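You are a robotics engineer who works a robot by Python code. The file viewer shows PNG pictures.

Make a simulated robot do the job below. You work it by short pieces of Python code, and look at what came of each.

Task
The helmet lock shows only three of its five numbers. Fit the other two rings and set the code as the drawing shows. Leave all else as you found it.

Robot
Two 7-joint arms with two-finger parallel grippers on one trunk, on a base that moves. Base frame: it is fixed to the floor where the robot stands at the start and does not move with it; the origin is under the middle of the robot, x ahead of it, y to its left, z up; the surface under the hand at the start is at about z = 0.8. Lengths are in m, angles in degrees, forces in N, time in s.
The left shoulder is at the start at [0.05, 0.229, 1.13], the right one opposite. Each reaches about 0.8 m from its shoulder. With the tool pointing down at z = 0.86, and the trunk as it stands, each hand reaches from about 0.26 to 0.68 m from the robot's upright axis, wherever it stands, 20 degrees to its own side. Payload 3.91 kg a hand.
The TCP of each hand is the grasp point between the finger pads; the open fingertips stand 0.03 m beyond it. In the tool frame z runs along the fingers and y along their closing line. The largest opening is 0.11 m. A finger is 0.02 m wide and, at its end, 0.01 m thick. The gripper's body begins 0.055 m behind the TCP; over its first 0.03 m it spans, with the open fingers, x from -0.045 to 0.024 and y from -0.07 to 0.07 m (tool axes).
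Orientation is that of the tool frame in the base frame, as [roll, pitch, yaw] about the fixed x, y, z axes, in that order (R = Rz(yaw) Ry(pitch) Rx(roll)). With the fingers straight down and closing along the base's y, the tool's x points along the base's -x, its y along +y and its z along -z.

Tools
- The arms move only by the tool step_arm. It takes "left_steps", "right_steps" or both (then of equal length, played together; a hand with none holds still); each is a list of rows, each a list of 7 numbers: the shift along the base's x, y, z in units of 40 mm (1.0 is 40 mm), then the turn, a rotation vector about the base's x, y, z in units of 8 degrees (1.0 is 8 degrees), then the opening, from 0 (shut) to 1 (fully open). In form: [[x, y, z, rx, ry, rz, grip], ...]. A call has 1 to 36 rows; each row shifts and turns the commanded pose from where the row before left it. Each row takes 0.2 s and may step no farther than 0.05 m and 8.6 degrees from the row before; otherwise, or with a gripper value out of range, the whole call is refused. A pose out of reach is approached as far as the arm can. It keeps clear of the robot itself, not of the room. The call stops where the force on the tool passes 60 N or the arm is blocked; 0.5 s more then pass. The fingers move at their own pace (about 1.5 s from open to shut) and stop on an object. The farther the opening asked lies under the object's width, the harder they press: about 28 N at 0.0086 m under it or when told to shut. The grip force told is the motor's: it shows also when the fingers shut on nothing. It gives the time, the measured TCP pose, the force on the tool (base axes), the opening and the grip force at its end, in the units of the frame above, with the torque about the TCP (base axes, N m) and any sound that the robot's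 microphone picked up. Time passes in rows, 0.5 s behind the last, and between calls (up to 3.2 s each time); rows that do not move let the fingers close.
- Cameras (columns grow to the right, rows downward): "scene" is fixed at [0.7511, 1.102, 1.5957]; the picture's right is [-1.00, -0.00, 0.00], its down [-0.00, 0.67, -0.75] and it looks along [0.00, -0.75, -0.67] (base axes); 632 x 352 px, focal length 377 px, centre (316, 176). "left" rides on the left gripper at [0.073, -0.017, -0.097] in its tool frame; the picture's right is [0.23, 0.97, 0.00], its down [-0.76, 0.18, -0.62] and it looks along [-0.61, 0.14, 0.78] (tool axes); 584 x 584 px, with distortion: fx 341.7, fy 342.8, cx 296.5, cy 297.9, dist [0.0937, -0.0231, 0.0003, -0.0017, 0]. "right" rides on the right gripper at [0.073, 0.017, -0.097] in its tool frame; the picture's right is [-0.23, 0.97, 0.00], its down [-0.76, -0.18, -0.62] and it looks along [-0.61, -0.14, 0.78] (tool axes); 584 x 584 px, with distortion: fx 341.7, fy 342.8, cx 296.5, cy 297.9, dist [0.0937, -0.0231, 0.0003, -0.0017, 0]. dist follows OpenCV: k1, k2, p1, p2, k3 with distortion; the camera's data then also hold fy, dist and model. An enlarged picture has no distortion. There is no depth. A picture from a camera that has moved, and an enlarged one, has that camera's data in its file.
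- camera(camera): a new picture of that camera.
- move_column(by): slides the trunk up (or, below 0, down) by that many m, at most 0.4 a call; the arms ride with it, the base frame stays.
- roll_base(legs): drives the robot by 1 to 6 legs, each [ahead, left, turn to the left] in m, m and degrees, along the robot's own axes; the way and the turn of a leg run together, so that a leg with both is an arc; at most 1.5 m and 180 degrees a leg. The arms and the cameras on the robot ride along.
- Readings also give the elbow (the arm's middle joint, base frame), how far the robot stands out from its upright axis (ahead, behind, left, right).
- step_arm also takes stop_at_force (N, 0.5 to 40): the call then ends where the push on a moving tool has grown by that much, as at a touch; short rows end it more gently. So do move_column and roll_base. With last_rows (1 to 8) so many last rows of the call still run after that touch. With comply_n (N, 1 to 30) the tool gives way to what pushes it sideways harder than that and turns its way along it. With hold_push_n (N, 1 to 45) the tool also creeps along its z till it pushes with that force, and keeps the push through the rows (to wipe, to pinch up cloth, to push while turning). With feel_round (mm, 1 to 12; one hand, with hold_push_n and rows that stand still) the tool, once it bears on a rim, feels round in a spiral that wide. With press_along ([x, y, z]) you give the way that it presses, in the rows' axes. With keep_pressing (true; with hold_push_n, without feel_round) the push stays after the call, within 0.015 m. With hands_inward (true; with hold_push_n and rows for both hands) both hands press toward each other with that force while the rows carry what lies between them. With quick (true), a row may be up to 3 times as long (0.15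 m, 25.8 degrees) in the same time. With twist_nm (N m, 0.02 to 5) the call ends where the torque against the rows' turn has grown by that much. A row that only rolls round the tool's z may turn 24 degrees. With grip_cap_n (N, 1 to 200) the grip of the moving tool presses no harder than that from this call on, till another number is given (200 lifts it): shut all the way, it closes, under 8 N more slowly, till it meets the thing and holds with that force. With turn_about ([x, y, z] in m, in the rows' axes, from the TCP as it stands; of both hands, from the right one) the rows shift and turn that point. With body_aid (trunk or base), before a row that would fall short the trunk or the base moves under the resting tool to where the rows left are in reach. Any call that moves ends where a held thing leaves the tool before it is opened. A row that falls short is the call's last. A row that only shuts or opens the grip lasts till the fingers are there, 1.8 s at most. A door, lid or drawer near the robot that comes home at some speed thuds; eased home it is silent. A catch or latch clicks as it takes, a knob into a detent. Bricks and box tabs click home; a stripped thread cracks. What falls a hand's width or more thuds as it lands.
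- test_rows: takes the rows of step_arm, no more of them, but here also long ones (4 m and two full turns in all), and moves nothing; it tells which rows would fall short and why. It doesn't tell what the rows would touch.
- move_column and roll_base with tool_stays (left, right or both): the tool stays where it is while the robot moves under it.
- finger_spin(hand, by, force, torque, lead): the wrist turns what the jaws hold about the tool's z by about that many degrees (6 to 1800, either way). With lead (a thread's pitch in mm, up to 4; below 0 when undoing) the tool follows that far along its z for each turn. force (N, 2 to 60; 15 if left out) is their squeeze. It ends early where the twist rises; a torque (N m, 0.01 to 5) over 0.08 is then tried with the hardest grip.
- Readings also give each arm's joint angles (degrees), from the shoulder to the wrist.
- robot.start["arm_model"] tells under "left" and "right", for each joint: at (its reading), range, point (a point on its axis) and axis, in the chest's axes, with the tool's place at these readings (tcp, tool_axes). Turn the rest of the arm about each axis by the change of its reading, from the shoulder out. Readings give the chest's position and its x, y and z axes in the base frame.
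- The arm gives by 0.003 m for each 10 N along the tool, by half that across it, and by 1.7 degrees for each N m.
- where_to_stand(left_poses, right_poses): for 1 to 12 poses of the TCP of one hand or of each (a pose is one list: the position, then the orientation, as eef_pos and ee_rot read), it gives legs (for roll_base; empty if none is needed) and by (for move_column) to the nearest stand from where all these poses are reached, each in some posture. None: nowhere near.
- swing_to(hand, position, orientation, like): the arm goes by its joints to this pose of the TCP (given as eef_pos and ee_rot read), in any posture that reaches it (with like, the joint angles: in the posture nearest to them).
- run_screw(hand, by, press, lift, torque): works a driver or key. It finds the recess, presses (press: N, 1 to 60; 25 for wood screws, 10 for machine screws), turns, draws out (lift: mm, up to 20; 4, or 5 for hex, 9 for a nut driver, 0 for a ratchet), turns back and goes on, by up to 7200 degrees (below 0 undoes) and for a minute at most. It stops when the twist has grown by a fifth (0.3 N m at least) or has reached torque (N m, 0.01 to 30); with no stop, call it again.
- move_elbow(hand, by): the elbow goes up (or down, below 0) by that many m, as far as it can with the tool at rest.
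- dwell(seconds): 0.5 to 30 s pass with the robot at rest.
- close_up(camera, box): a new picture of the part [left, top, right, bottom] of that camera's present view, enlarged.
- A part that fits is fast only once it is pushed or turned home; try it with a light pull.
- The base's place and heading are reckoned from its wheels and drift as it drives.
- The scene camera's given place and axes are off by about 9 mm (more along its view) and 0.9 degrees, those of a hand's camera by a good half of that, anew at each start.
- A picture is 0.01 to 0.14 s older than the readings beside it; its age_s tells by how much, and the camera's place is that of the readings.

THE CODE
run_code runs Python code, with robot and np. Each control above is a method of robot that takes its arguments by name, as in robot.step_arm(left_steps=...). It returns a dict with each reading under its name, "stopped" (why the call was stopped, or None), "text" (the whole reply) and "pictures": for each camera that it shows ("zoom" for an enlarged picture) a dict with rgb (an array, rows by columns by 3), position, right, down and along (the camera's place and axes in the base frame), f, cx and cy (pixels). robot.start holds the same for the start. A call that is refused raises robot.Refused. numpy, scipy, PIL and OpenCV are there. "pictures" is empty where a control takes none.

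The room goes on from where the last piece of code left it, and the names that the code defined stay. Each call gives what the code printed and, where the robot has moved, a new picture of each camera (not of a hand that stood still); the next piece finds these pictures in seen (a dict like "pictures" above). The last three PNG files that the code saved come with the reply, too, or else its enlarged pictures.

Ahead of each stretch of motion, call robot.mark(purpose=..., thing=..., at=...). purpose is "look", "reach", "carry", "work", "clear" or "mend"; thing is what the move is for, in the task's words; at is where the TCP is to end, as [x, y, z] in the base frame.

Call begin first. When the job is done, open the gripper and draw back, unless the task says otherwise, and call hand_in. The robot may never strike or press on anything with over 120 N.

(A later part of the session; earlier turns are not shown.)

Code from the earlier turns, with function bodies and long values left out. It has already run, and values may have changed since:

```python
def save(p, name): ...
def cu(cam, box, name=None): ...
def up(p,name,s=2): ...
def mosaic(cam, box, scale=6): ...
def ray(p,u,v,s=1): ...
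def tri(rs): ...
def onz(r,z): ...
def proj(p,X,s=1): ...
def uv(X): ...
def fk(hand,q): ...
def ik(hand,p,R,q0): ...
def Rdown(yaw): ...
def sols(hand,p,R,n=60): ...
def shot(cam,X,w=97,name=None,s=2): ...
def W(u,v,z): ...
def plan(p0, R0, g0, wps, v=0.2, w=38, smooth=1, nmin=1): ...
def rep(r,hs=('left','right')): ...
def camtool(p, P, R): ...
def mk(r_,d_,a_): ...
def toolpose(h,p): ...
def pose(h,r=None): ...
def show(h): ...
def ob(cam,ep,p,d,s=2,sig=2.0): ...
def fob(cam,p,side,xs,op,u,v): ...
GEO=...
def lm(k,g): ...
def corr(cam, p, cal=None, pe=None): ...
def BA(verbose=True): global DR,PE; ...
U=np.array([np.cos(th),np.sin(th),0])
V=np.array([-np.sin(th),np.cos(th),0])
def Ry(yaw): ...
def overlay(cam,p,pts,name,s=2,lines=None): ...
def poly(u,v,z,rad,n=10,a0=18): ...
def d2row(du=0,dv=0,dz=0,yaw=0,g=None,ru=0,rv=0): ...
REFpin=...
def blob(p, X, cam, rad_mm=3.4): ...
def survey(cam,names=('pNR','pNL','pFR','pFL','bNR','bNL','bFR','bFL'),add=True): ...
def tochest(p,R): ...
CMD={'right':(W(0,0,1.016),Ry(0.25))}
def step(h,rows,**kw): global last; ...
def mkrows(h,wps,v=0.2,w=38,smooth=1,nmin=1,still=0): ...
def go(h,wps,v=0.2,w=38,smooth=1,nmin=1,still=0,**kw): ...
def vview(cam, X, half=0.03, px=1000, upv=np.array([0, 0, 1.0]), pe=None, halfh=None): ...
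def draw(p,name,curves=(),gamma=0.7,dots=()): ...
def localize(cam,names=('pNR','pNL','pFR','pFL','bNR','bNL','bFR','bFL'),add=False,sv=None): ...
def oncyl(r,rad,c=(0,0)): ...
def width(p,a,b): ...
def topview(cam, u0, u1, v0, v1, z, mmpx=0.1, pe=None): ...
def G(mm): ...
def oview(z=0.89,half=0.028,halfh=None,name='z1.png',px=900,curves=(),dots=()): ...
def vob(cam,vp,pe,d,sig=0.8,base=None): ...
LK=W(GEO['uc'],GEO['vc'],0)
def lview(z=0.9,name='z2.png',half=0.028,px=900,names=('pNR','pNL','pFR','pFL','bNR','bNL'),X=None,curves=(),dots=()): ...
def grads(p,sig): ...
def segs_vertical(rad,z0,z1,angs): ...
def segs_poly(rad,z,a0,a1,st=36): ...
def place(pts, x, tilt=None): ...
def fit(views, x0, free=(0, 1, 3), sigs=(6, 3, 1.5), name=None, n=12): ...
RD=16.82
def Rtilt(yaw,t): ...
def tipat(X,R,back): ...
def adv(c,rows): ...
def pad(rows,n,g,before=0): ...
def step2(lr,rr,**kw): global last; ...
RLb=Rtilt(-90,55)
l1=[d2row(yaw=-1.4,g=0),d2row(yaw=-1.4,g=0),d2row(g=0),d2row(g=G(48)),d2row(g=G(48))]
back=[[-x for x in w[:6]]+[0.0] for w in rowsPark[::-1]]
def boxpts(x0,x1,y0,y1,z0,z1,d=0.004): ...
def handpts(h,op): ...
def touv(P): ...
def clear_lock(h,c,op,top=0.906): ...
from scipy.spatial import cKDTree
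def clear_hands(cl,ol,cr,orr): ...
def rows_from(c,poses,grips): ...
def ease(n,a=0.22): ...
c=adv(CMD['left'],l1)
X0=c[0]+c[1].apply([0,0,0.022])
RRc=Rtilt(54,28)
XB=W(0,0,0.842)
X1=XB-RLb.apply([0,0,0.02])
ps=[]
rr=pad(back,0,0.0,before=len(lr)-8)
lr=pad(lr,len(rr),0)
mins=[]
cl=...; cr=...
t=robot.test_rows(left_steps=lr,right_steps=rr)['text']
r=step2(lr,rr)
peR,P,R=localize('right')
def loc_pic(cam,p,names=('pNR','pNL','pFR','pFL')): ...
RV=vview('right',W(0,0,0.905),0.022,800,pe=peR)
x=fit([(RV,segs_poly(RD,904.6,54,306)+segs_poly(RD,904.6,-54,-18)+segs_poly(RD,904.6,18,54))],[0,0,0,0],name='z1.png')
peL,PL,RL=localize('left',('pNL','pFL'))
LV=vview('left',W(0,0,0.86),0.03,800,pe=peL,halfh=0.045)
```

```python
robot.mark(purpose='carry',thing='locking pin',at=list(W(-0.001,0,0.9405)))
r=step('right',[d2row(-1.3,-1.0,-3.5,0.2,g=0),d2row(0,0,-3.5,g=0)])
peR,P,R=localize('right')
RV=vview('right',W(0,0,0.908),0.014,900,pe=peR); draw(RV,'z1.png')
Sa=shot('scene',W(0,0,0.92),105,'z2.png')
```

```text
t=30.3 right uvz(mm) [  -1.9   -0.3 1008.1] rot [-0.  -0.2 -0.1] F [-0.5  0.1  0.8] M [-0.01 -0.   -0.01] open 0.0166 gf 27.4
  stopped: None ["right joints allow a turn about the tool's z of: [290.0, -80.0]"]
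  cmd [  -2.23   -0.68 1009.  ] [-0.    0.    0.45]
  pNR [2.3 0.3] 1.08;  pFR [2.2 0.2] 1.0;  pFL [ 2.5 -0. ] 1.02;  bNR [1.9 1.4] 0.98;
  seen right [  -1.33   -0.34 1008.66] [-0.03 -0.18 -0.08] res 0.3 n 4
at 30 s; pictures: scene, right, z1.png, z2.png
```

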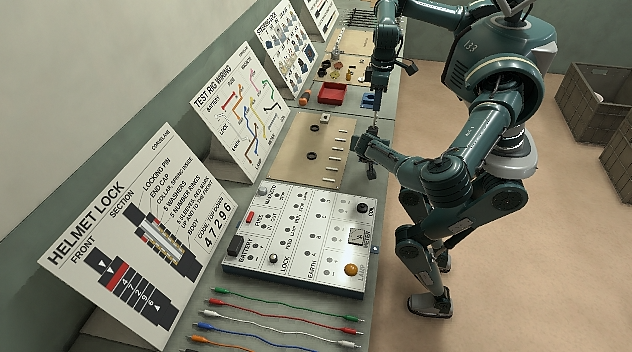

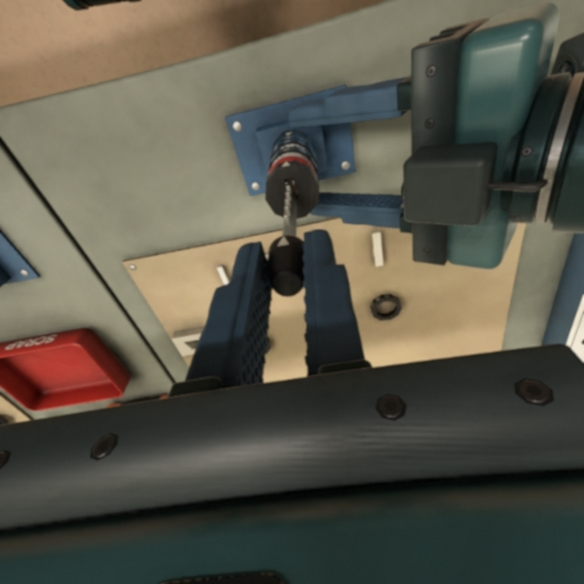

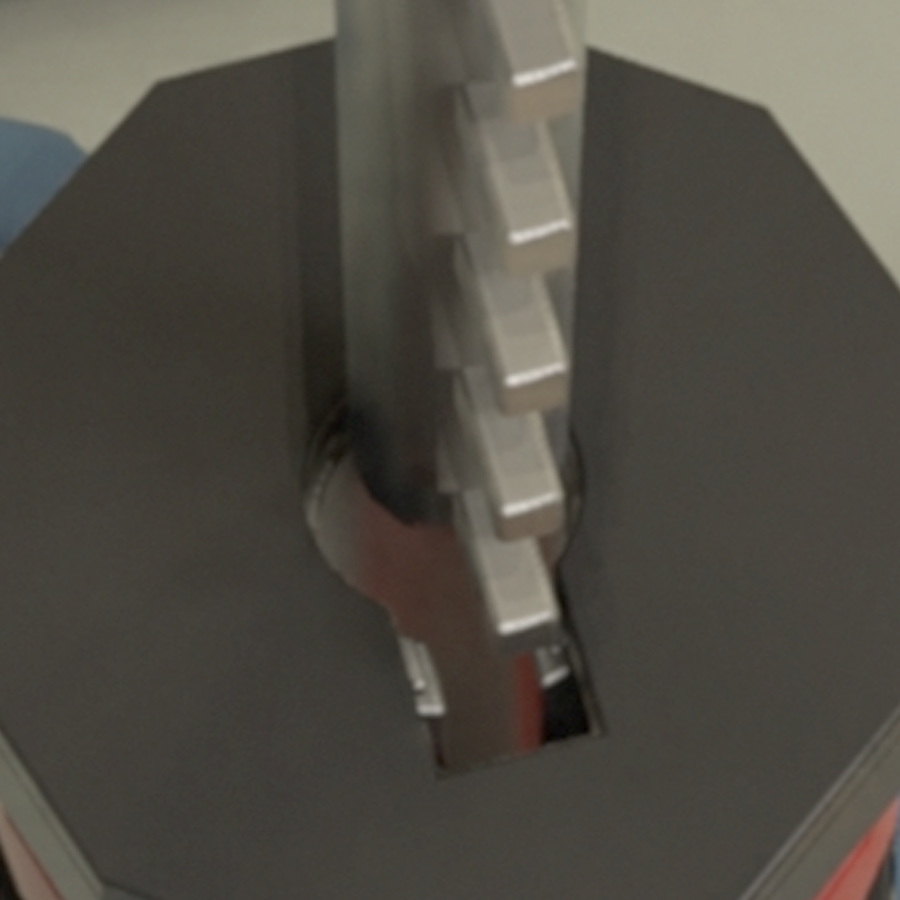

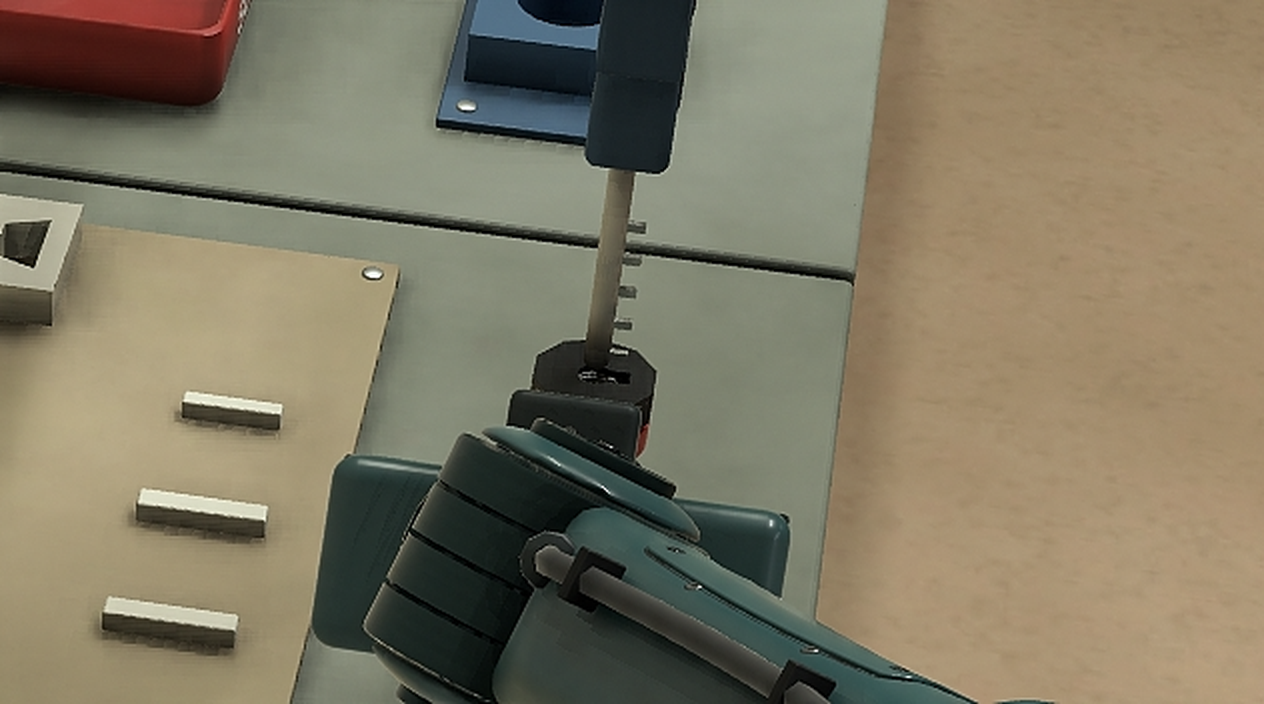

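```python
r=step('right',[d2row(0.1,0.45,-1.5,g=0)]+[d2row(dz=-5,g=0)]*13+[d2row(dz=-1.2,g=0)],stop_at_force=5)
peR,P,R=localize('right')
RV=vview('right',W(0,0,0.908),0.025,900,pe=peR); draw(RV,'z1.png')
```

```text
t=33.8 right uvz(mm) [ -1.6  -0.1 941. ] rot [ 0.1 -0.2 -0.1] F [-0.7  0.3  0. ] M [ 0.02  0.   -0.01] open 0.0166 gf 28.0
  stopped: None ["right joints allow a turn about the tool's z of: [260.0, -80.0]"]
  cmd [ -2.13  -0.23 941.3 ] [-0.    0.    0.45]
  pNR [-10.8   3.2] 1.05;  pFR [-9.7  2.4] 0.98;  pFL [-10.3   3.4] 1.0;  bNR [-7.2  0.7] 0.99;
  seen right [ -1.67  -0.41 940.99] [ 0.04 -0.19 -0.05] res 0.2 n 4
at 34 s; pictures: scene, right, z1.png
```

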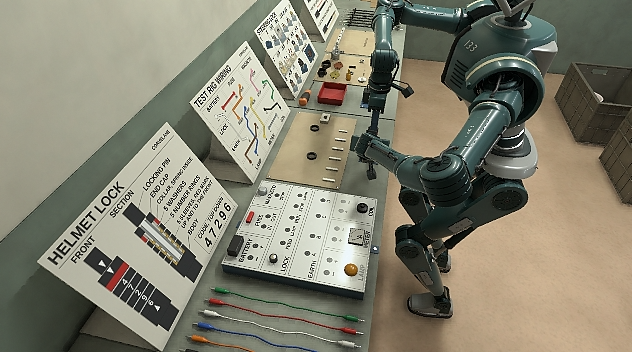

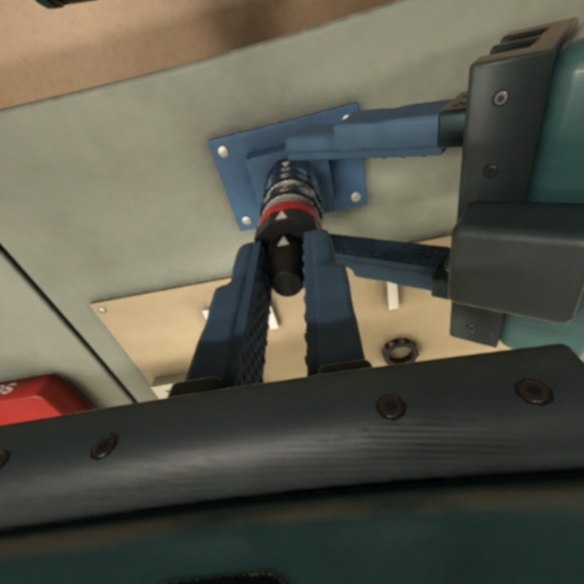

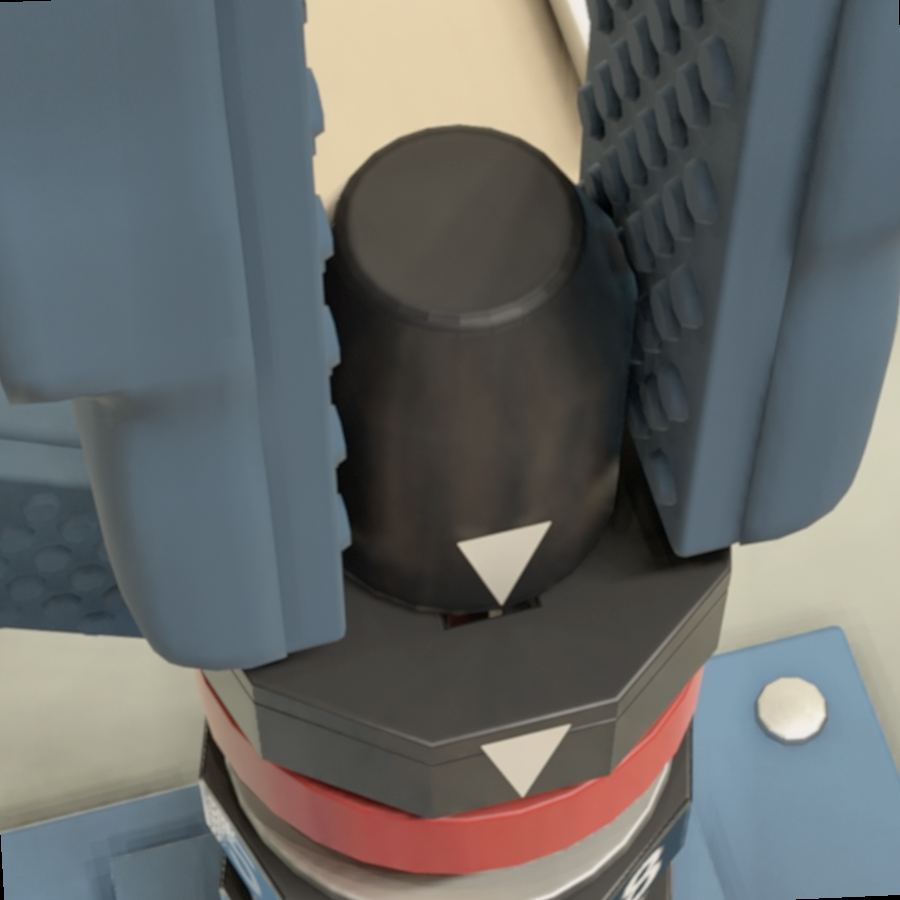

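```python
c=CMD['right']; r1=[d2row(g=G(27)),d2row(g=G(34))]
X0=c[0]+c[1].apply([0,0,0.0255]); X1=W(-0.0002,0.0001,0.9007); ps=[];gs=[]
n=11
for s in ease(n):
    R=Rtilt(0.45+(54-0.45)*s,28*s); X=X0+(X1-X0)*np.array([s,s,max(0,(s-0.35)/0.65)**1.3]); ps.append((tipat(X,R,0.0045),R)); gs.append(G(min(44,38+s*20)))
rr=r1+rows_from(c,ps,gs)
cl=CMD['left']; d=RLb.apply([0,0,0.02])-0.0012*U-np.array([0,0,0.0005])
lr=pad(rows_from(cl,[(cl[0]+d*s,cl[1]) for s in ease(5)],[G(44)]*5),0,G(50),before=len(rr)-5)
cl,cr=CMD['left'],CMD['right']
for i in range(len(lr)):
    cl=adv(cl,lr[i:i+1]); cr=adv(cr,rr[i:i+1]); print(i,clear_lock('left',cl,lr[i][6]*.11),clear_lock('right',cr,rr[i][6]*.11)[0],clear_hands(cl,lr[i][6]*.11,cr,rr[i][6]*.11))
t=robot.test_rows(left_steps=lr,right_steps=rr)['text']; print(t)
```

```text
0 [ 8.5 21.9 19.7 11.1] 5.3 22.4
1 [ 8.5 21.9 19.7 11.1] 5.3 18.9
2 [ 8.5 21.9 19.7 11.1] 5.8 16.4
3 [ 8.5 21.9 19.7 11.1] 6.2 15.6
4 [ 8.5 21.9 19.7 11.1] 6.7 14.0
5 [ 8.5 21.9 19.7 11.1] 7.1 13.8
6 [ 8.5 21.9 19.7 11.1] 6.2 15.3
7 [ 8.5 21.9 19.7 11.1] 5.0 16.7
8 [ 5.2 20.3 18.3 11.3] 4.7 17.5
9 [ 4.8 17.2 15.3 11. ] 4.8 16.6
10 [ 4.4 14.2 12.2 12.9] 4.9 16.2
11 [ 4.1 11.1  9.2 16.4] 4.9 14.6
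12 [ 4.   9.7  7.8 18.2] 5.0 13.7
every row is in reach
at 34 s; pictures: scene
```

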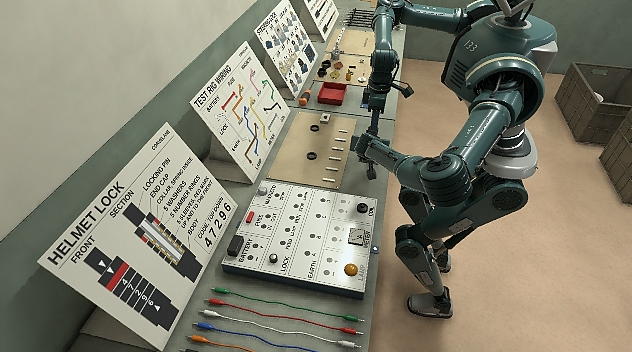

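```python
robot.mark(purpose='reach',thing='end cap',at=list(ps[-1][0]))
r=step2(lr,rr); print(r['right_joint angles'])
peR,PR,RR=localize('right',('pNR','pNL','pFR','pFL','bNR','bFR'))
peL,PL,RL=localize('left',('pNL','pFL'))
print('R point',uv(PR+RR.apply([0,0,0.0255]))*1000,'L point',uv(PL+RL.apply([0,0,0.022]))*1000)
RV=vview('right',W(0,0,0.895),0.035,900,pe=peR); draw(RV,'z1.png',dots=[poly(0.0002,0.0001,z,0.01682) for z in (0.9046,0.8947)])
LV=vview('left',W(0,0,0.865),0.04,900,pe=peL,halfh=0.05); draw(LV,'z2.png')
```

```text
t=37.3 left uvz(mm) [ -1.1  18.2 853.1] rot [-43.1 -43.  -82.3] F [ 0.  -0.5  0. ] M [ 0.03 -0.    0.03] open 0.0446 gf 0.0
t=37.3 right uvz(mm) [ -7.2 -10.6 923.1] rot [ 13.4 -25.6  52.6] F [-0.   0.5  0.7] M [-0.03  0.    0.01] open 0.0437 gf 0.1
  stopped: None ["left joints allow a turn about the tool's z of: [110.0, -270.0]", "right joints allow a turn about the tool's z of: [340.0, -130.0]"]
[96.7, 10.9, -104.0, 119.5, -115.8, 60.7, -116.6]
  pNL [8.2 6. ] 1.07;  pFR [9.5 5.9] 1.11;
  seen right [ -6.2  -10.31 922.78] [ 13.18 -25.72  52.47] res 0.1 n 2
  pNL [ 1.9 -5.7] 1.06;  pFL [11.2 -1.8] 1.02;
  seen left [ -0.16  18.05 853.08] [-42.99 -43.12 -82.36] res 0.2 n 2
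R point [  0.8178  -0.6752 900.2354] L point [ -0.1315  -0.0222 840.53  ]
at 37 s; pictures: scene, right, left, z1.png, z2.png
```

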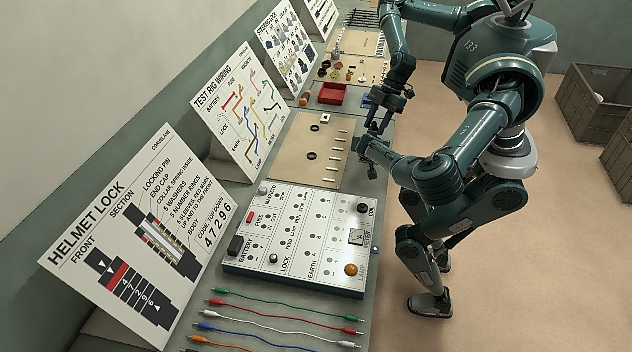

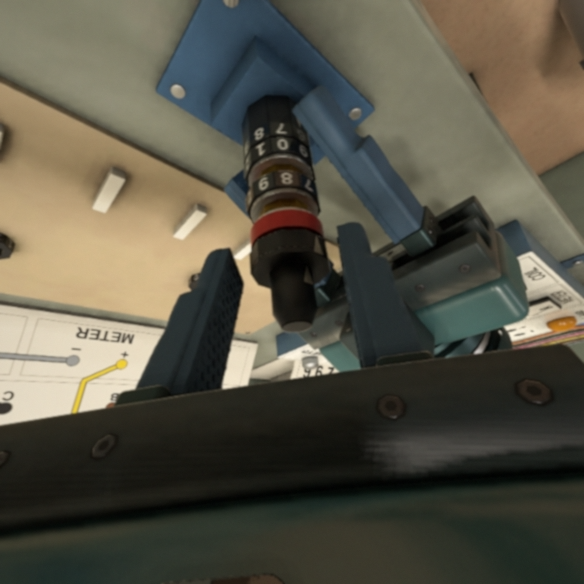

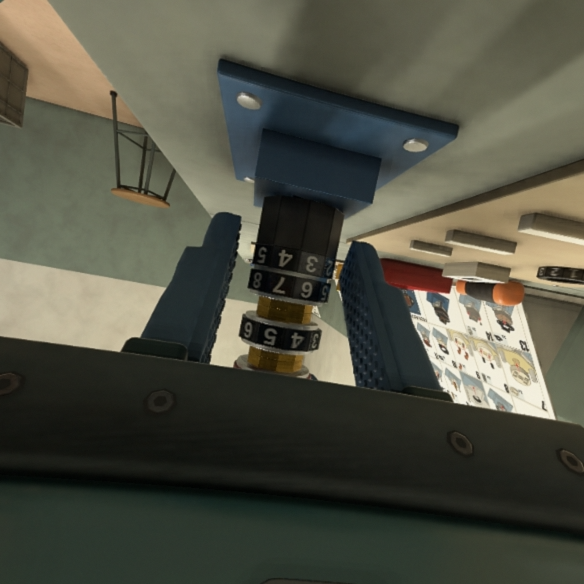

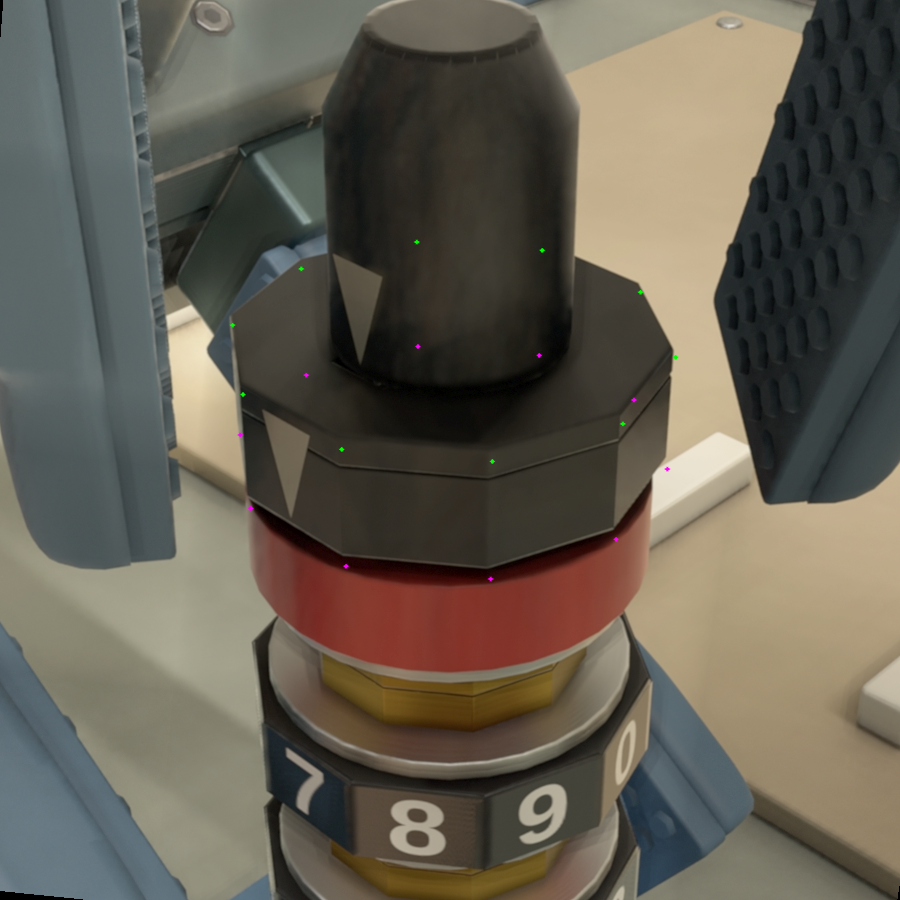

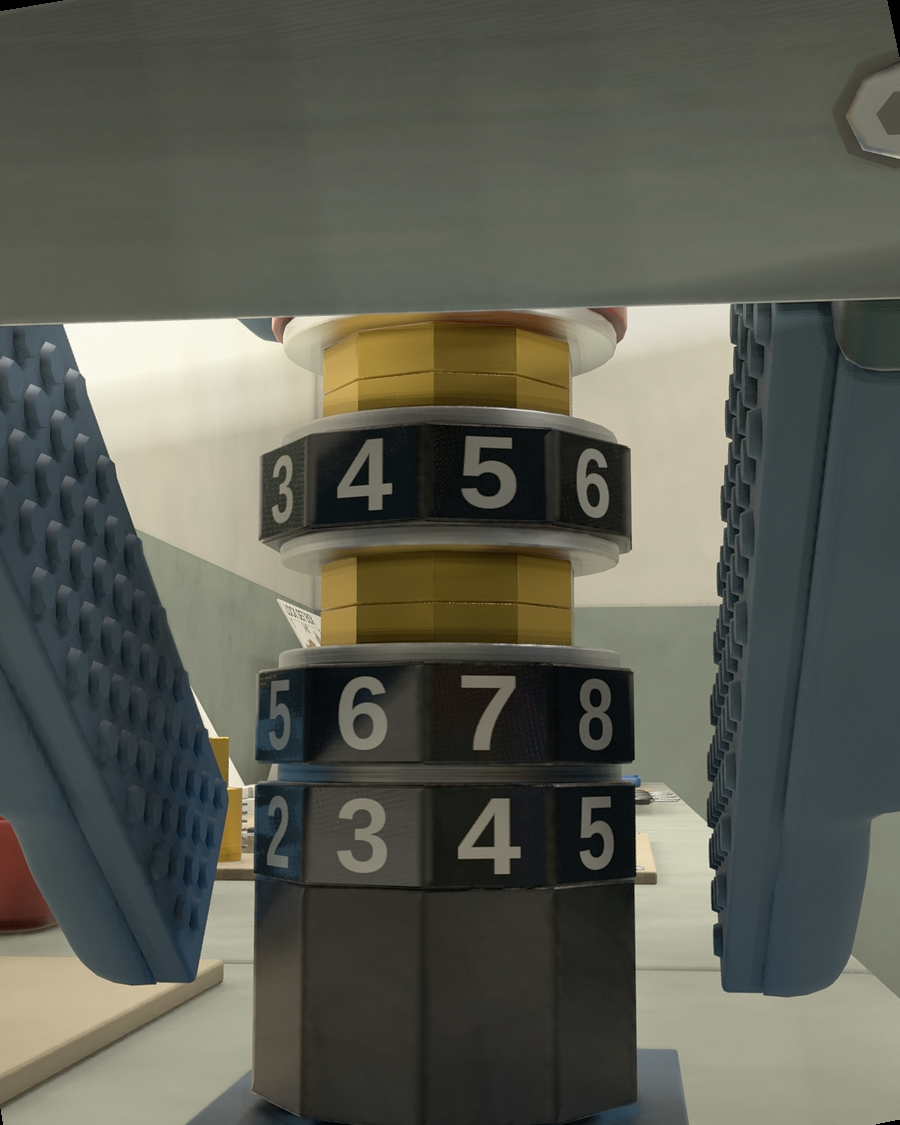

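```python
r=step2([d2row(0.2,0,0,g=G(36))]+[d2row(g=0)]*4,[d2row(-0.7,0.8,0.9,g=G(38))]+[d2row(g=0)]*4)
peR,PR,RR=localize('right',('pNR','pNL','pFR','pFL','bNR','bFR'))
RV=vview('right',W(0,0,0.895),0.035,900,pe=peR); draw(RV,'z1.png')
REFcapR=dict(v=RV,P=PR,R=RR,cmd=CMD['right'],z=cu('right',[230,200,350,320]))
```

```text
t=38.6 left uvz(mm) [ -1.1  18.3 853.5] rot [-43.  -43.1 -82.4] F [ 0.6 -0.2  0.8] M [-0.02 -0.01 -0.01] open 0.0318 gf 27.7
t=38.6 right uvz(mm) [ -6.6  -9.6 924.4] rot [ 13.2 -25.6  52.4] F [-0.2 -0.7 -0.3] M [ 0.03 -0.03 -0.02] open 0.0314 gf 28.1
  stopped: None ["left joints allow a turn about the tool's z of: [110.0, -270.0]", "right joints allow a turn about the tool's z of: [340.0, -130.0]"]
  pNL [-6.  17.9] 1.06;  pFR [-2.9 20.3] 1.12;
  seen right [ -6.41  -8.97 923.64] [ 13.25 -25.64  52.44] res 0.1 n 2
at 39 s; pictures: scene, right, left, z1.png
```

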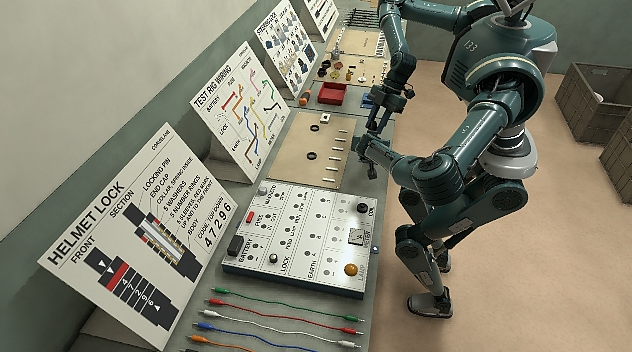

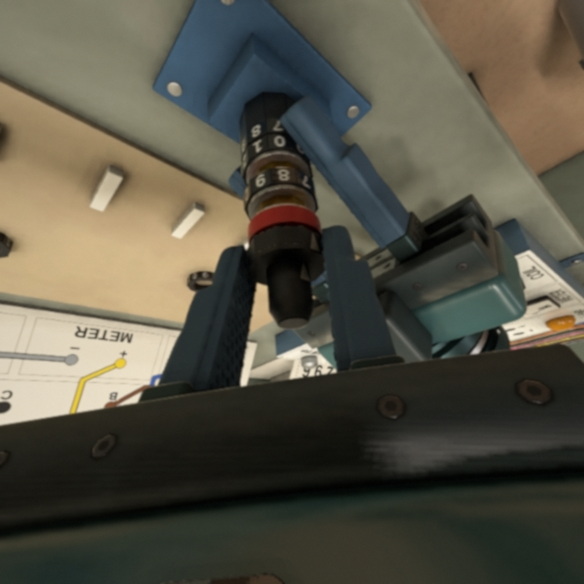

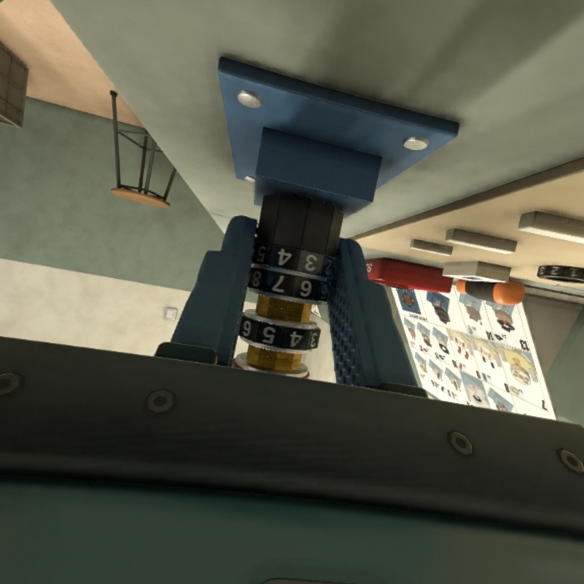

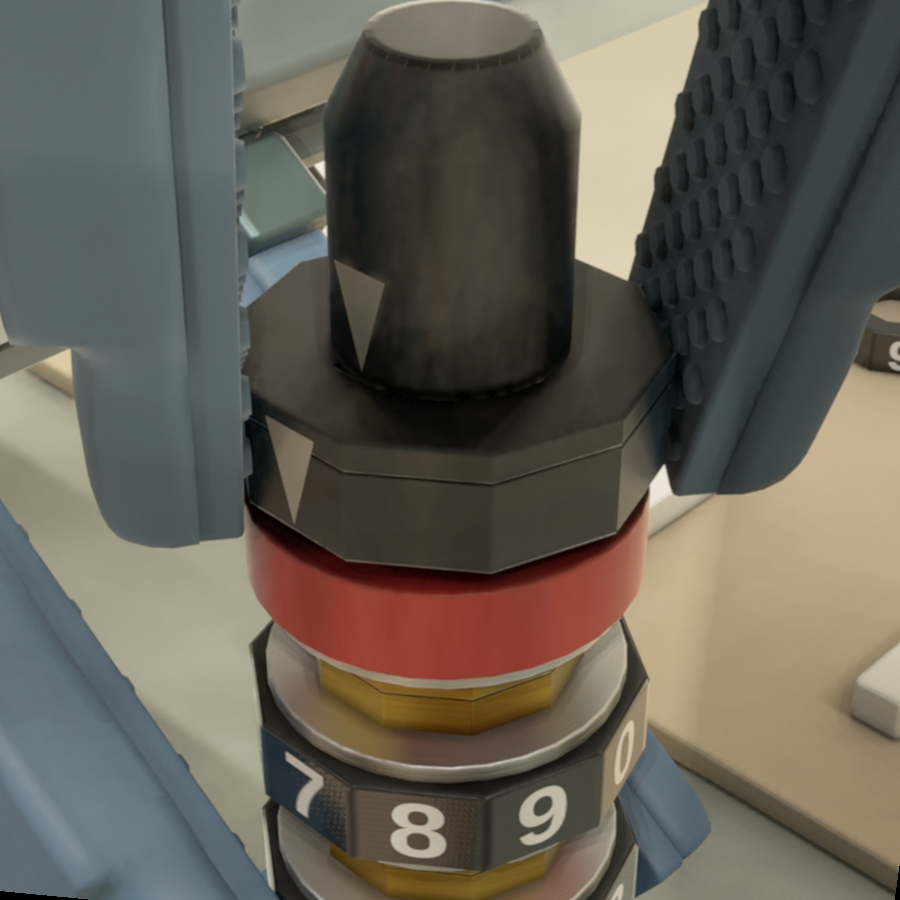

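```python
robot.mark(purpose='work',thing='end cap',at=list(CMD['right'][0]+np.array([0,0,0.012])))
r=step2([d2row(dz=-0.4,g=0)]*5+[d2row(g=0)]*3,[d2row(dz=1.4,g=0)]*8,stop_at_force=25)
peR,PR,RR=localize('right',('pNR','pNL','pFR','pFL','bNR','bFR'))
RV=vview('right',W(0,0,0.895),0.035,900,pe=peR); draw(RV,'z1.png')
```

```text
t=40.6 left uvz(mm) [ -0.9  18.3 853.5] rot [-43.1 -43.2 -82.4] F [-1.5  0.7  5.3] M [-0.04  0.05  0.04] open 0.0318 gf 28.2
t=40.6 right uvz(mm) [ -7.7  -9.6 935. ] rot [ 13.2 -25.9  52.4] F [-0.2 -0.1 -0.6] M [-0.02 -0.01  0.  ] open 0.0314 gf 28.3
  stopped: None ["left joints allow a turn about the tool's z of: [110.0, -270.0]", "right joints allow a turn about the tool's z of: [340.0, -140.0]", 'heard: pop']
  pNL [0.6 5.6] 1.07;  pFR [1.8 7.2] 1.14;
  seen right [ -7.06  -8.96 934.84] [ 13.2  -25.93  52.45] res 0.1 n 2
at 41 s; pictures: scene, right, z1.png
```

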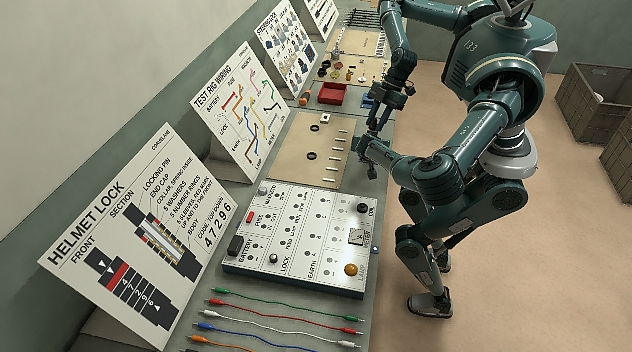

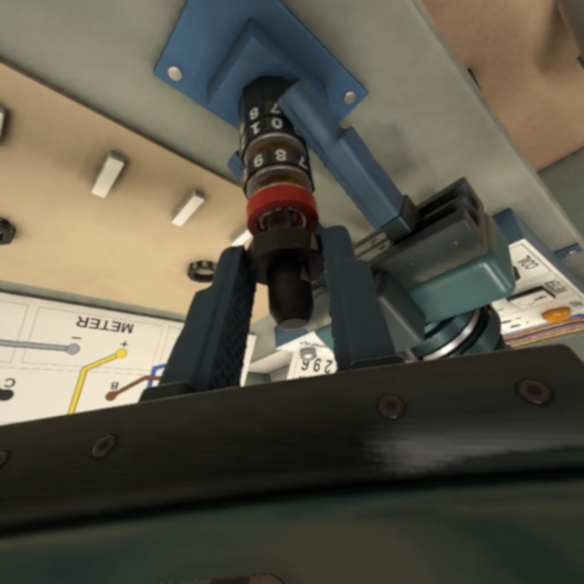

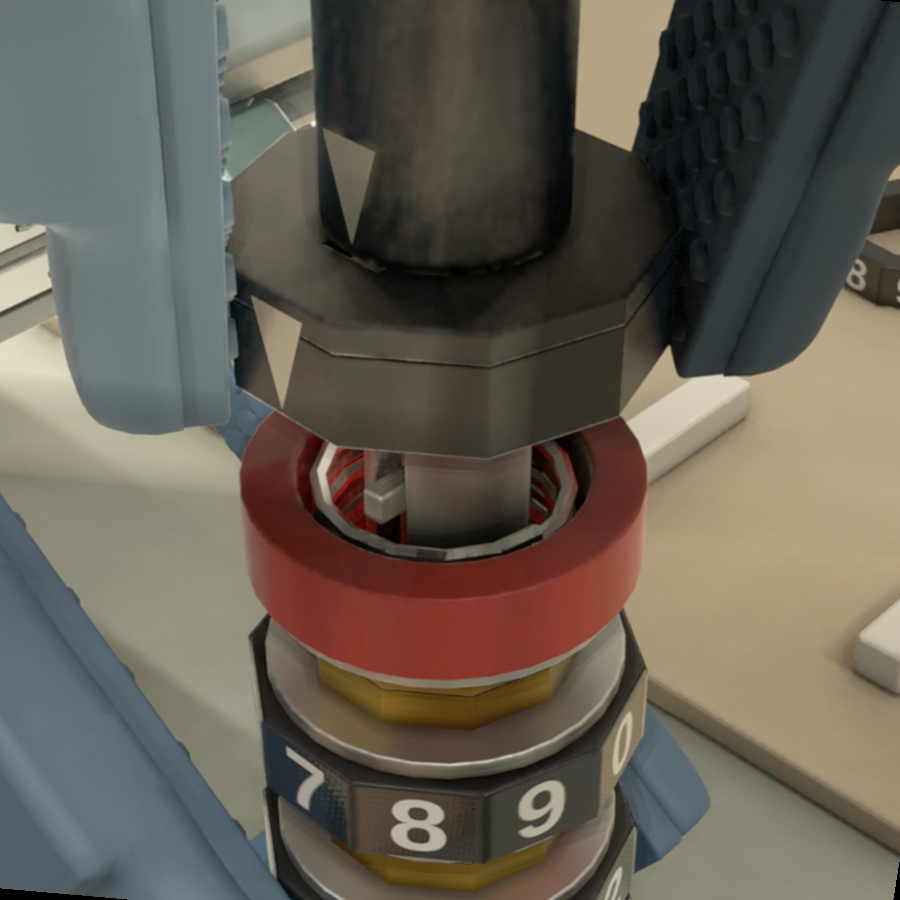

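```python
robot.mark(purpose='carry',thing='end cap and locking pin',at=list(CMD['right'][0]+np.array([0,0,0.062])))
r=step2([d2row(dz=0.4,g=0)]*3,[d2row(dz=x,g=0) for x in (4,9,12,12,12,9,4)])
peR,PR,RR=localize('right',('pNR','pNL','pFR','pFL','bNR','bFR','bNL','bFL'))
RV=vview('right',W(0,0,0.935),0.035,700,pe=peR,halfh=0.06); draw(RV,'z1.png')
REFup=dict(v=RV,P=PR,R=RR,cmd=CMD['right'],z=cu('right',[230,200,350,320]),z2=cu('right',[230,110,350,230]))
RV=vview('right',W(0,0,0.9),0.02,900,pe=peR); draw(RV,'z2.png')
```

```text
t=42.3 left uvz(mm) [ -0.8  18.2 853.5] rot [-43.1 -43.2 -82.4] F [ 0.5 -0.3  3. ] M [-0.09  0.01  0.01] open 0.0318 gf 28.0
t=42.3 right uvz(mm) [ -6.1  -8.9 996.9] rot [ 13.2 -25.9  52.4] F [-0.1  0.1 -0.1] M [ 0.03 -0.   -0.01] open 0.0314 gf 28.0
  stopped: None ["left joints allow a turn about the tool's z of: [110.0, -270.0]", "right joints allow a turn about the tool's z of: [320.0, -50.0]"]
  pNL [2.1 6.3] 1.16;
  seen right [ -6.74 -10.16 997.19] [ 13.31 -25.89  52.44] res 0.0 n 1
at 42 s; pictures: scene, right, z1.png, z2.png
```

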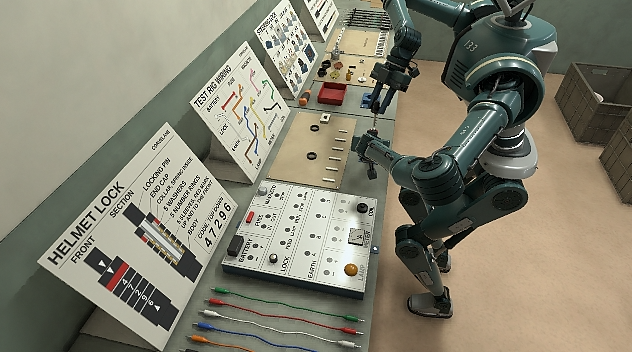

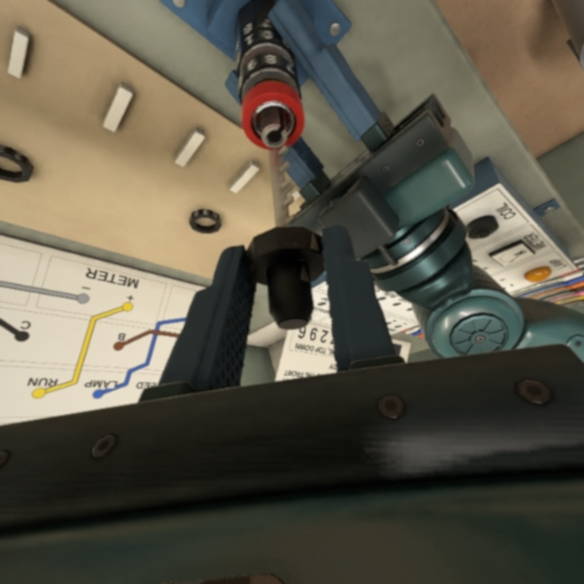

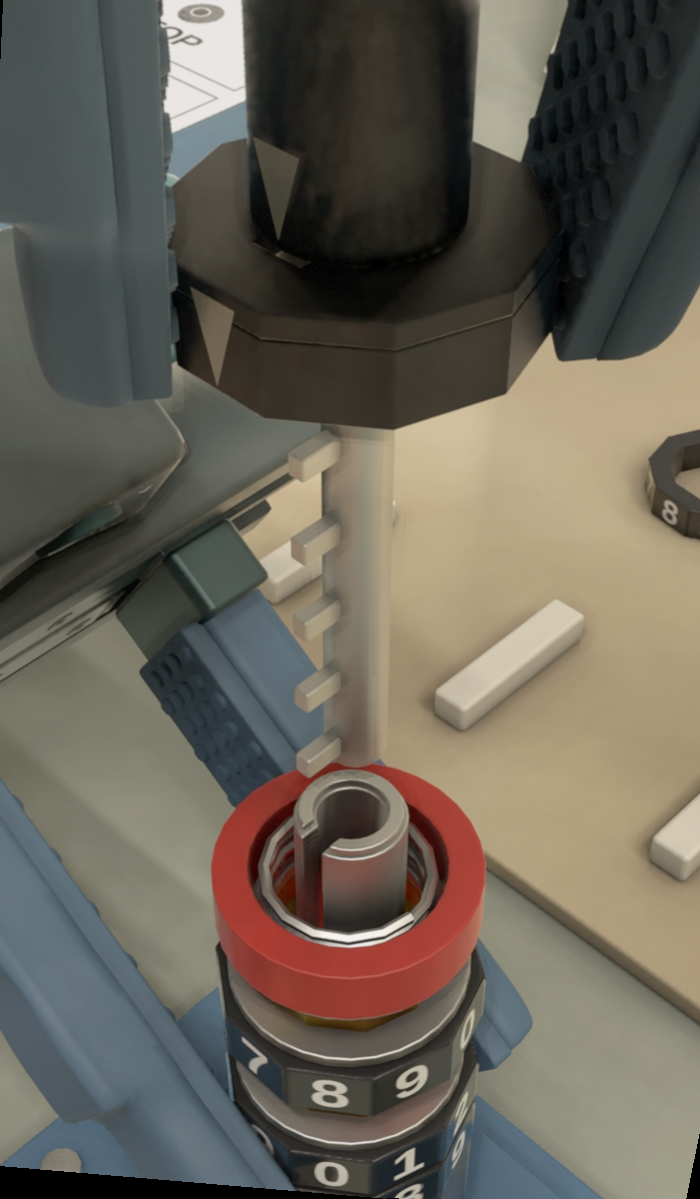

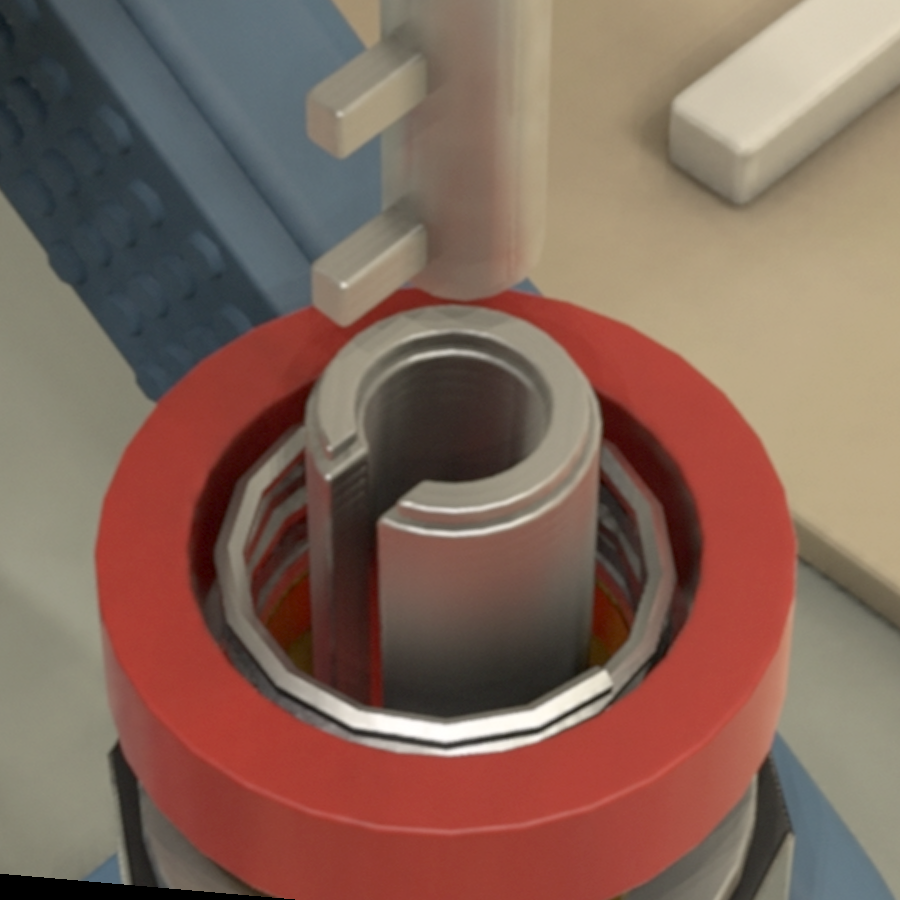

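```python
def spline_rows(c,pts,Rs,gs,n,a=0.3):
    # smooth path through corner points (rounded), eased in time; Rs, gs: functions of progress
    P=np.array([c[0]]+[np.array(p) for p in pts])
    for k in range(4):
        Q=[P[0]]
        for i in range(len(P)-1):
            if i>0 or k>0: Q.append(0.75*P[i]+0.25*P[i+1])
            else: Q.append(0.5*P[i]+0.5*P[i+1])
            if i<len(P)-2 or k>0: Q.append(0.25*P[i]+0.75*P[i+1])
            else: Q.append(0.5*P[i]+0.5*P[i+1])
        Q.append(P[-1]); P=np.array(Q)
    s=np.r_[0,np.cumsum(np.linalg.norm(np.diff(P,axis=0),axis=1)+1e-9)]; s/=s[-1]
    ss=ease(n,a); poses=[(np.array([np.interp(t,s,P[:,i]) for i in range(3)]),Rs(t)) for t in ss]
    return rows_from(c,poses,[gs(t) for t in ss])
cr=CMD['right']; PRup=cr[0].copy()
PRpark=tipat(W(0.01,-0.2,0.92),cr[1],0)
rr=spline_rows(cr,[cr[0]-0.06*V,PRpark],lambda t:cr[1],lambda t:0,12,0.4); rowsPark2=rr
cl=CMD['left']; X0=cl[0]+cl[1].apply([0,0,0.022]); X1=W(-0.0006,-0.0003,0.8865+0.008); ps=[]
for s in ease(14):
    R=Rtilt(-90+72*s,55*(1-s)); X=X1+(X0-X1)*(1-s)**1.8; ps.append((tipat(X,R,0.008),R))
lr=[d2row(g=0)]*2+[d2row(g=G(48))]*3+rows_from(cl,ps,[G(48)]*12+[G(44)]*2)
rr=pad(rr,len(lr),0)
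mins=[]
for i in range(len(lr)):
    cl=adv(cl,lr[i:i+1]); cr=adv(cr,rr[i:i+1]); mins.append([*clear_lock('left',cl,0.046),clear_hands(cl,0.048,cr,0.032)])
    print(i,mins[-1],np.round(uv(cr[0]+cr[1].apply([0,0,0.03]))*1000-[0,0,60]))
t=robot.test_rows(left_steps=lr,right_steps=rr)['text']; print(t)
```

```text
0 [np.float64(5.2), np.float64(8.9), np.float64(7.0), np.float64(18.2), np.float64(49.3)] [  0.  -0. 911.]
1 [np.float64(5.2), np.float64(8.9), np.float64(7.0), np.float64(18.2), np.float64(56.5)] [  0. -10. 911.]
2 [np.float64(5.2), np.float64(8.9), np.float64(7.0), np.float64(18.2), np.float64(66.8)] [  0. -25. 911.]
3 [np.float64(5.2), np.float64(8.9), np.float64(7.0), np.float64(18.2), np.float64(80.3)] [  1. -46. 909.]
4 [np.float64(5.2), np.float64(8.9), np.float64(7.0), np.float64(18.2), np.float64(99.0)] [  2. -73. 903.]
5 [np.float64(5.2), np.float64(10.3), np.float64(10.4), np.float64(18.5), np.float64(119.9)] [   3. -101.  895.]
6 [np.float64(5.2), np.float64(14.5), np.float64(20.5), np.float64(24.5), np.float64(137.1)] [   5. -128.  886.]
7 [np.float64(5.3), np.float64(21.2), np.float64(35.2), np.float64(41.2), np.float64(144.3)] [   7. -154.  876.]
8 [np.float64(5.4), np.float64(28.9), np.float64(42.9), np.float64(61.5), np.float64(150.4)] [   8. -174.  869.]
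9 [np.float64(5.4), np.float64(36.0), np.float64(50.0), np.float64(80.3), np.float64(147.3)] [   9. -189.  864.]
10 [np.float64(5.5), np.float64(42.5), np.float64(56.5), np.float64(97.5), np.float64(137.0)] [  10. -197.  861.]
11 [np.float64(5.5), np.float64(48.3), np.float64(62.3), np.float64(115.4), np.float64(124.1)] [  10. -200.  860.]
12 [np.float64(5.5), np.float64(53.6), np.float64(67.6), np.float64(134.8), np.float64(110.8)] [  10. -200.  860.]
13 [np.float64(5.6), np.float64(58.1), np.float64(72.1), np.float64(154.8), np.float64(99.8)] [  10. -200.  860.]
14 [np.float64(5.6), np.float64(61.9), np.float64(75.9), np.float64(170.8), np.float64(92.9)] [  10. -200.  860.]
15 [np.float64(5.7), np.float64(64.8), np.float64(78.8), np.float64(176.5), np.float64(92.7)] [  10. -200.  860.]
16 [np.float64(5.7), np.float64(66.6), np.float64(80.6), np.float64(178.4), np.float64(95.4)] [  10. -200.  860.]
17 [np.float64(5.8), np.float64(67.3), np.float64(81.3), np.float64(178.7), np.float64(96.2)] [  10. -200.  860.]
18 [np.float64(5.8), np.float64(67.5), np.float64(81.5), np.float64(178.8), np.float64(96.3)] [  10. -200.  860.]
every row is in reach
at 42 s; pictures: scene
```

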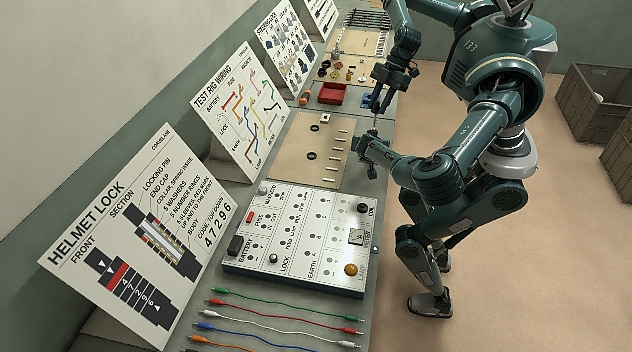

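```python
robot.mark(purpose='reach',thing='collar',at=list(ps[-1][0]))
r=step2(lr,rr); print(r['left_joint angles'],r['right_joint angles'])
LV=lview(0.895,'z2.png')
O1=oview(0.88,0.028,0.04,px=800)
```

```text
t=46.4 left uvz(mm) [  0.8   1.3 916.3] rot [ -0.1   0.  -18. ] F [ 0.5 -0.9  0. ] M [ 0.01 -0.01  0.04] open 0.0438 gf 0.1
t=46.4 right uvz(mm) [   2.8 -212.   946.7] rot [ 13.2 -25.9  52.4] F [ 0.3  0.4 -0.7] M [ 0.    0.   -0.05] open 0.0314 gf 27.7
  stopped: None ["left joints allow a turn about the tool's z of: [240.0, -100.0]", "right joints allow a turn about the tool's z of: [320.0, -30.0]"]
[91.2, 35.7, -98.5, 123.4, 86.5, -82.8, 70.3] [97.3, 56.8, -104.7, 138.7, -108.6, 57.0, -146.9]
  pNR [ 7.4 10.5] 1.05;  pNL [ 4.8 11.8] 1.05;  pFL [4.1 8.8] 1.0;  bNL [0.5 7.4] 1.1;
  seen left [  0.34   0.4  916.23] [ -0.11  -0.02 -18.1 ] res 0.2 n 4
  pNR [-6.  -2.4] 1.12;  pNL [-5.7 -2.1] 1.15;  pFR [-3.9 -1.9] 1.01;  bNR [ 0.6 -0.8] 0.93;
  seen right [   3.15 -211.6   946.41] [ 13.25 -25.87  52.46] res 0.7 n 4
at 46 s; pictures: scene, right, left, z2.png, z1.png
```

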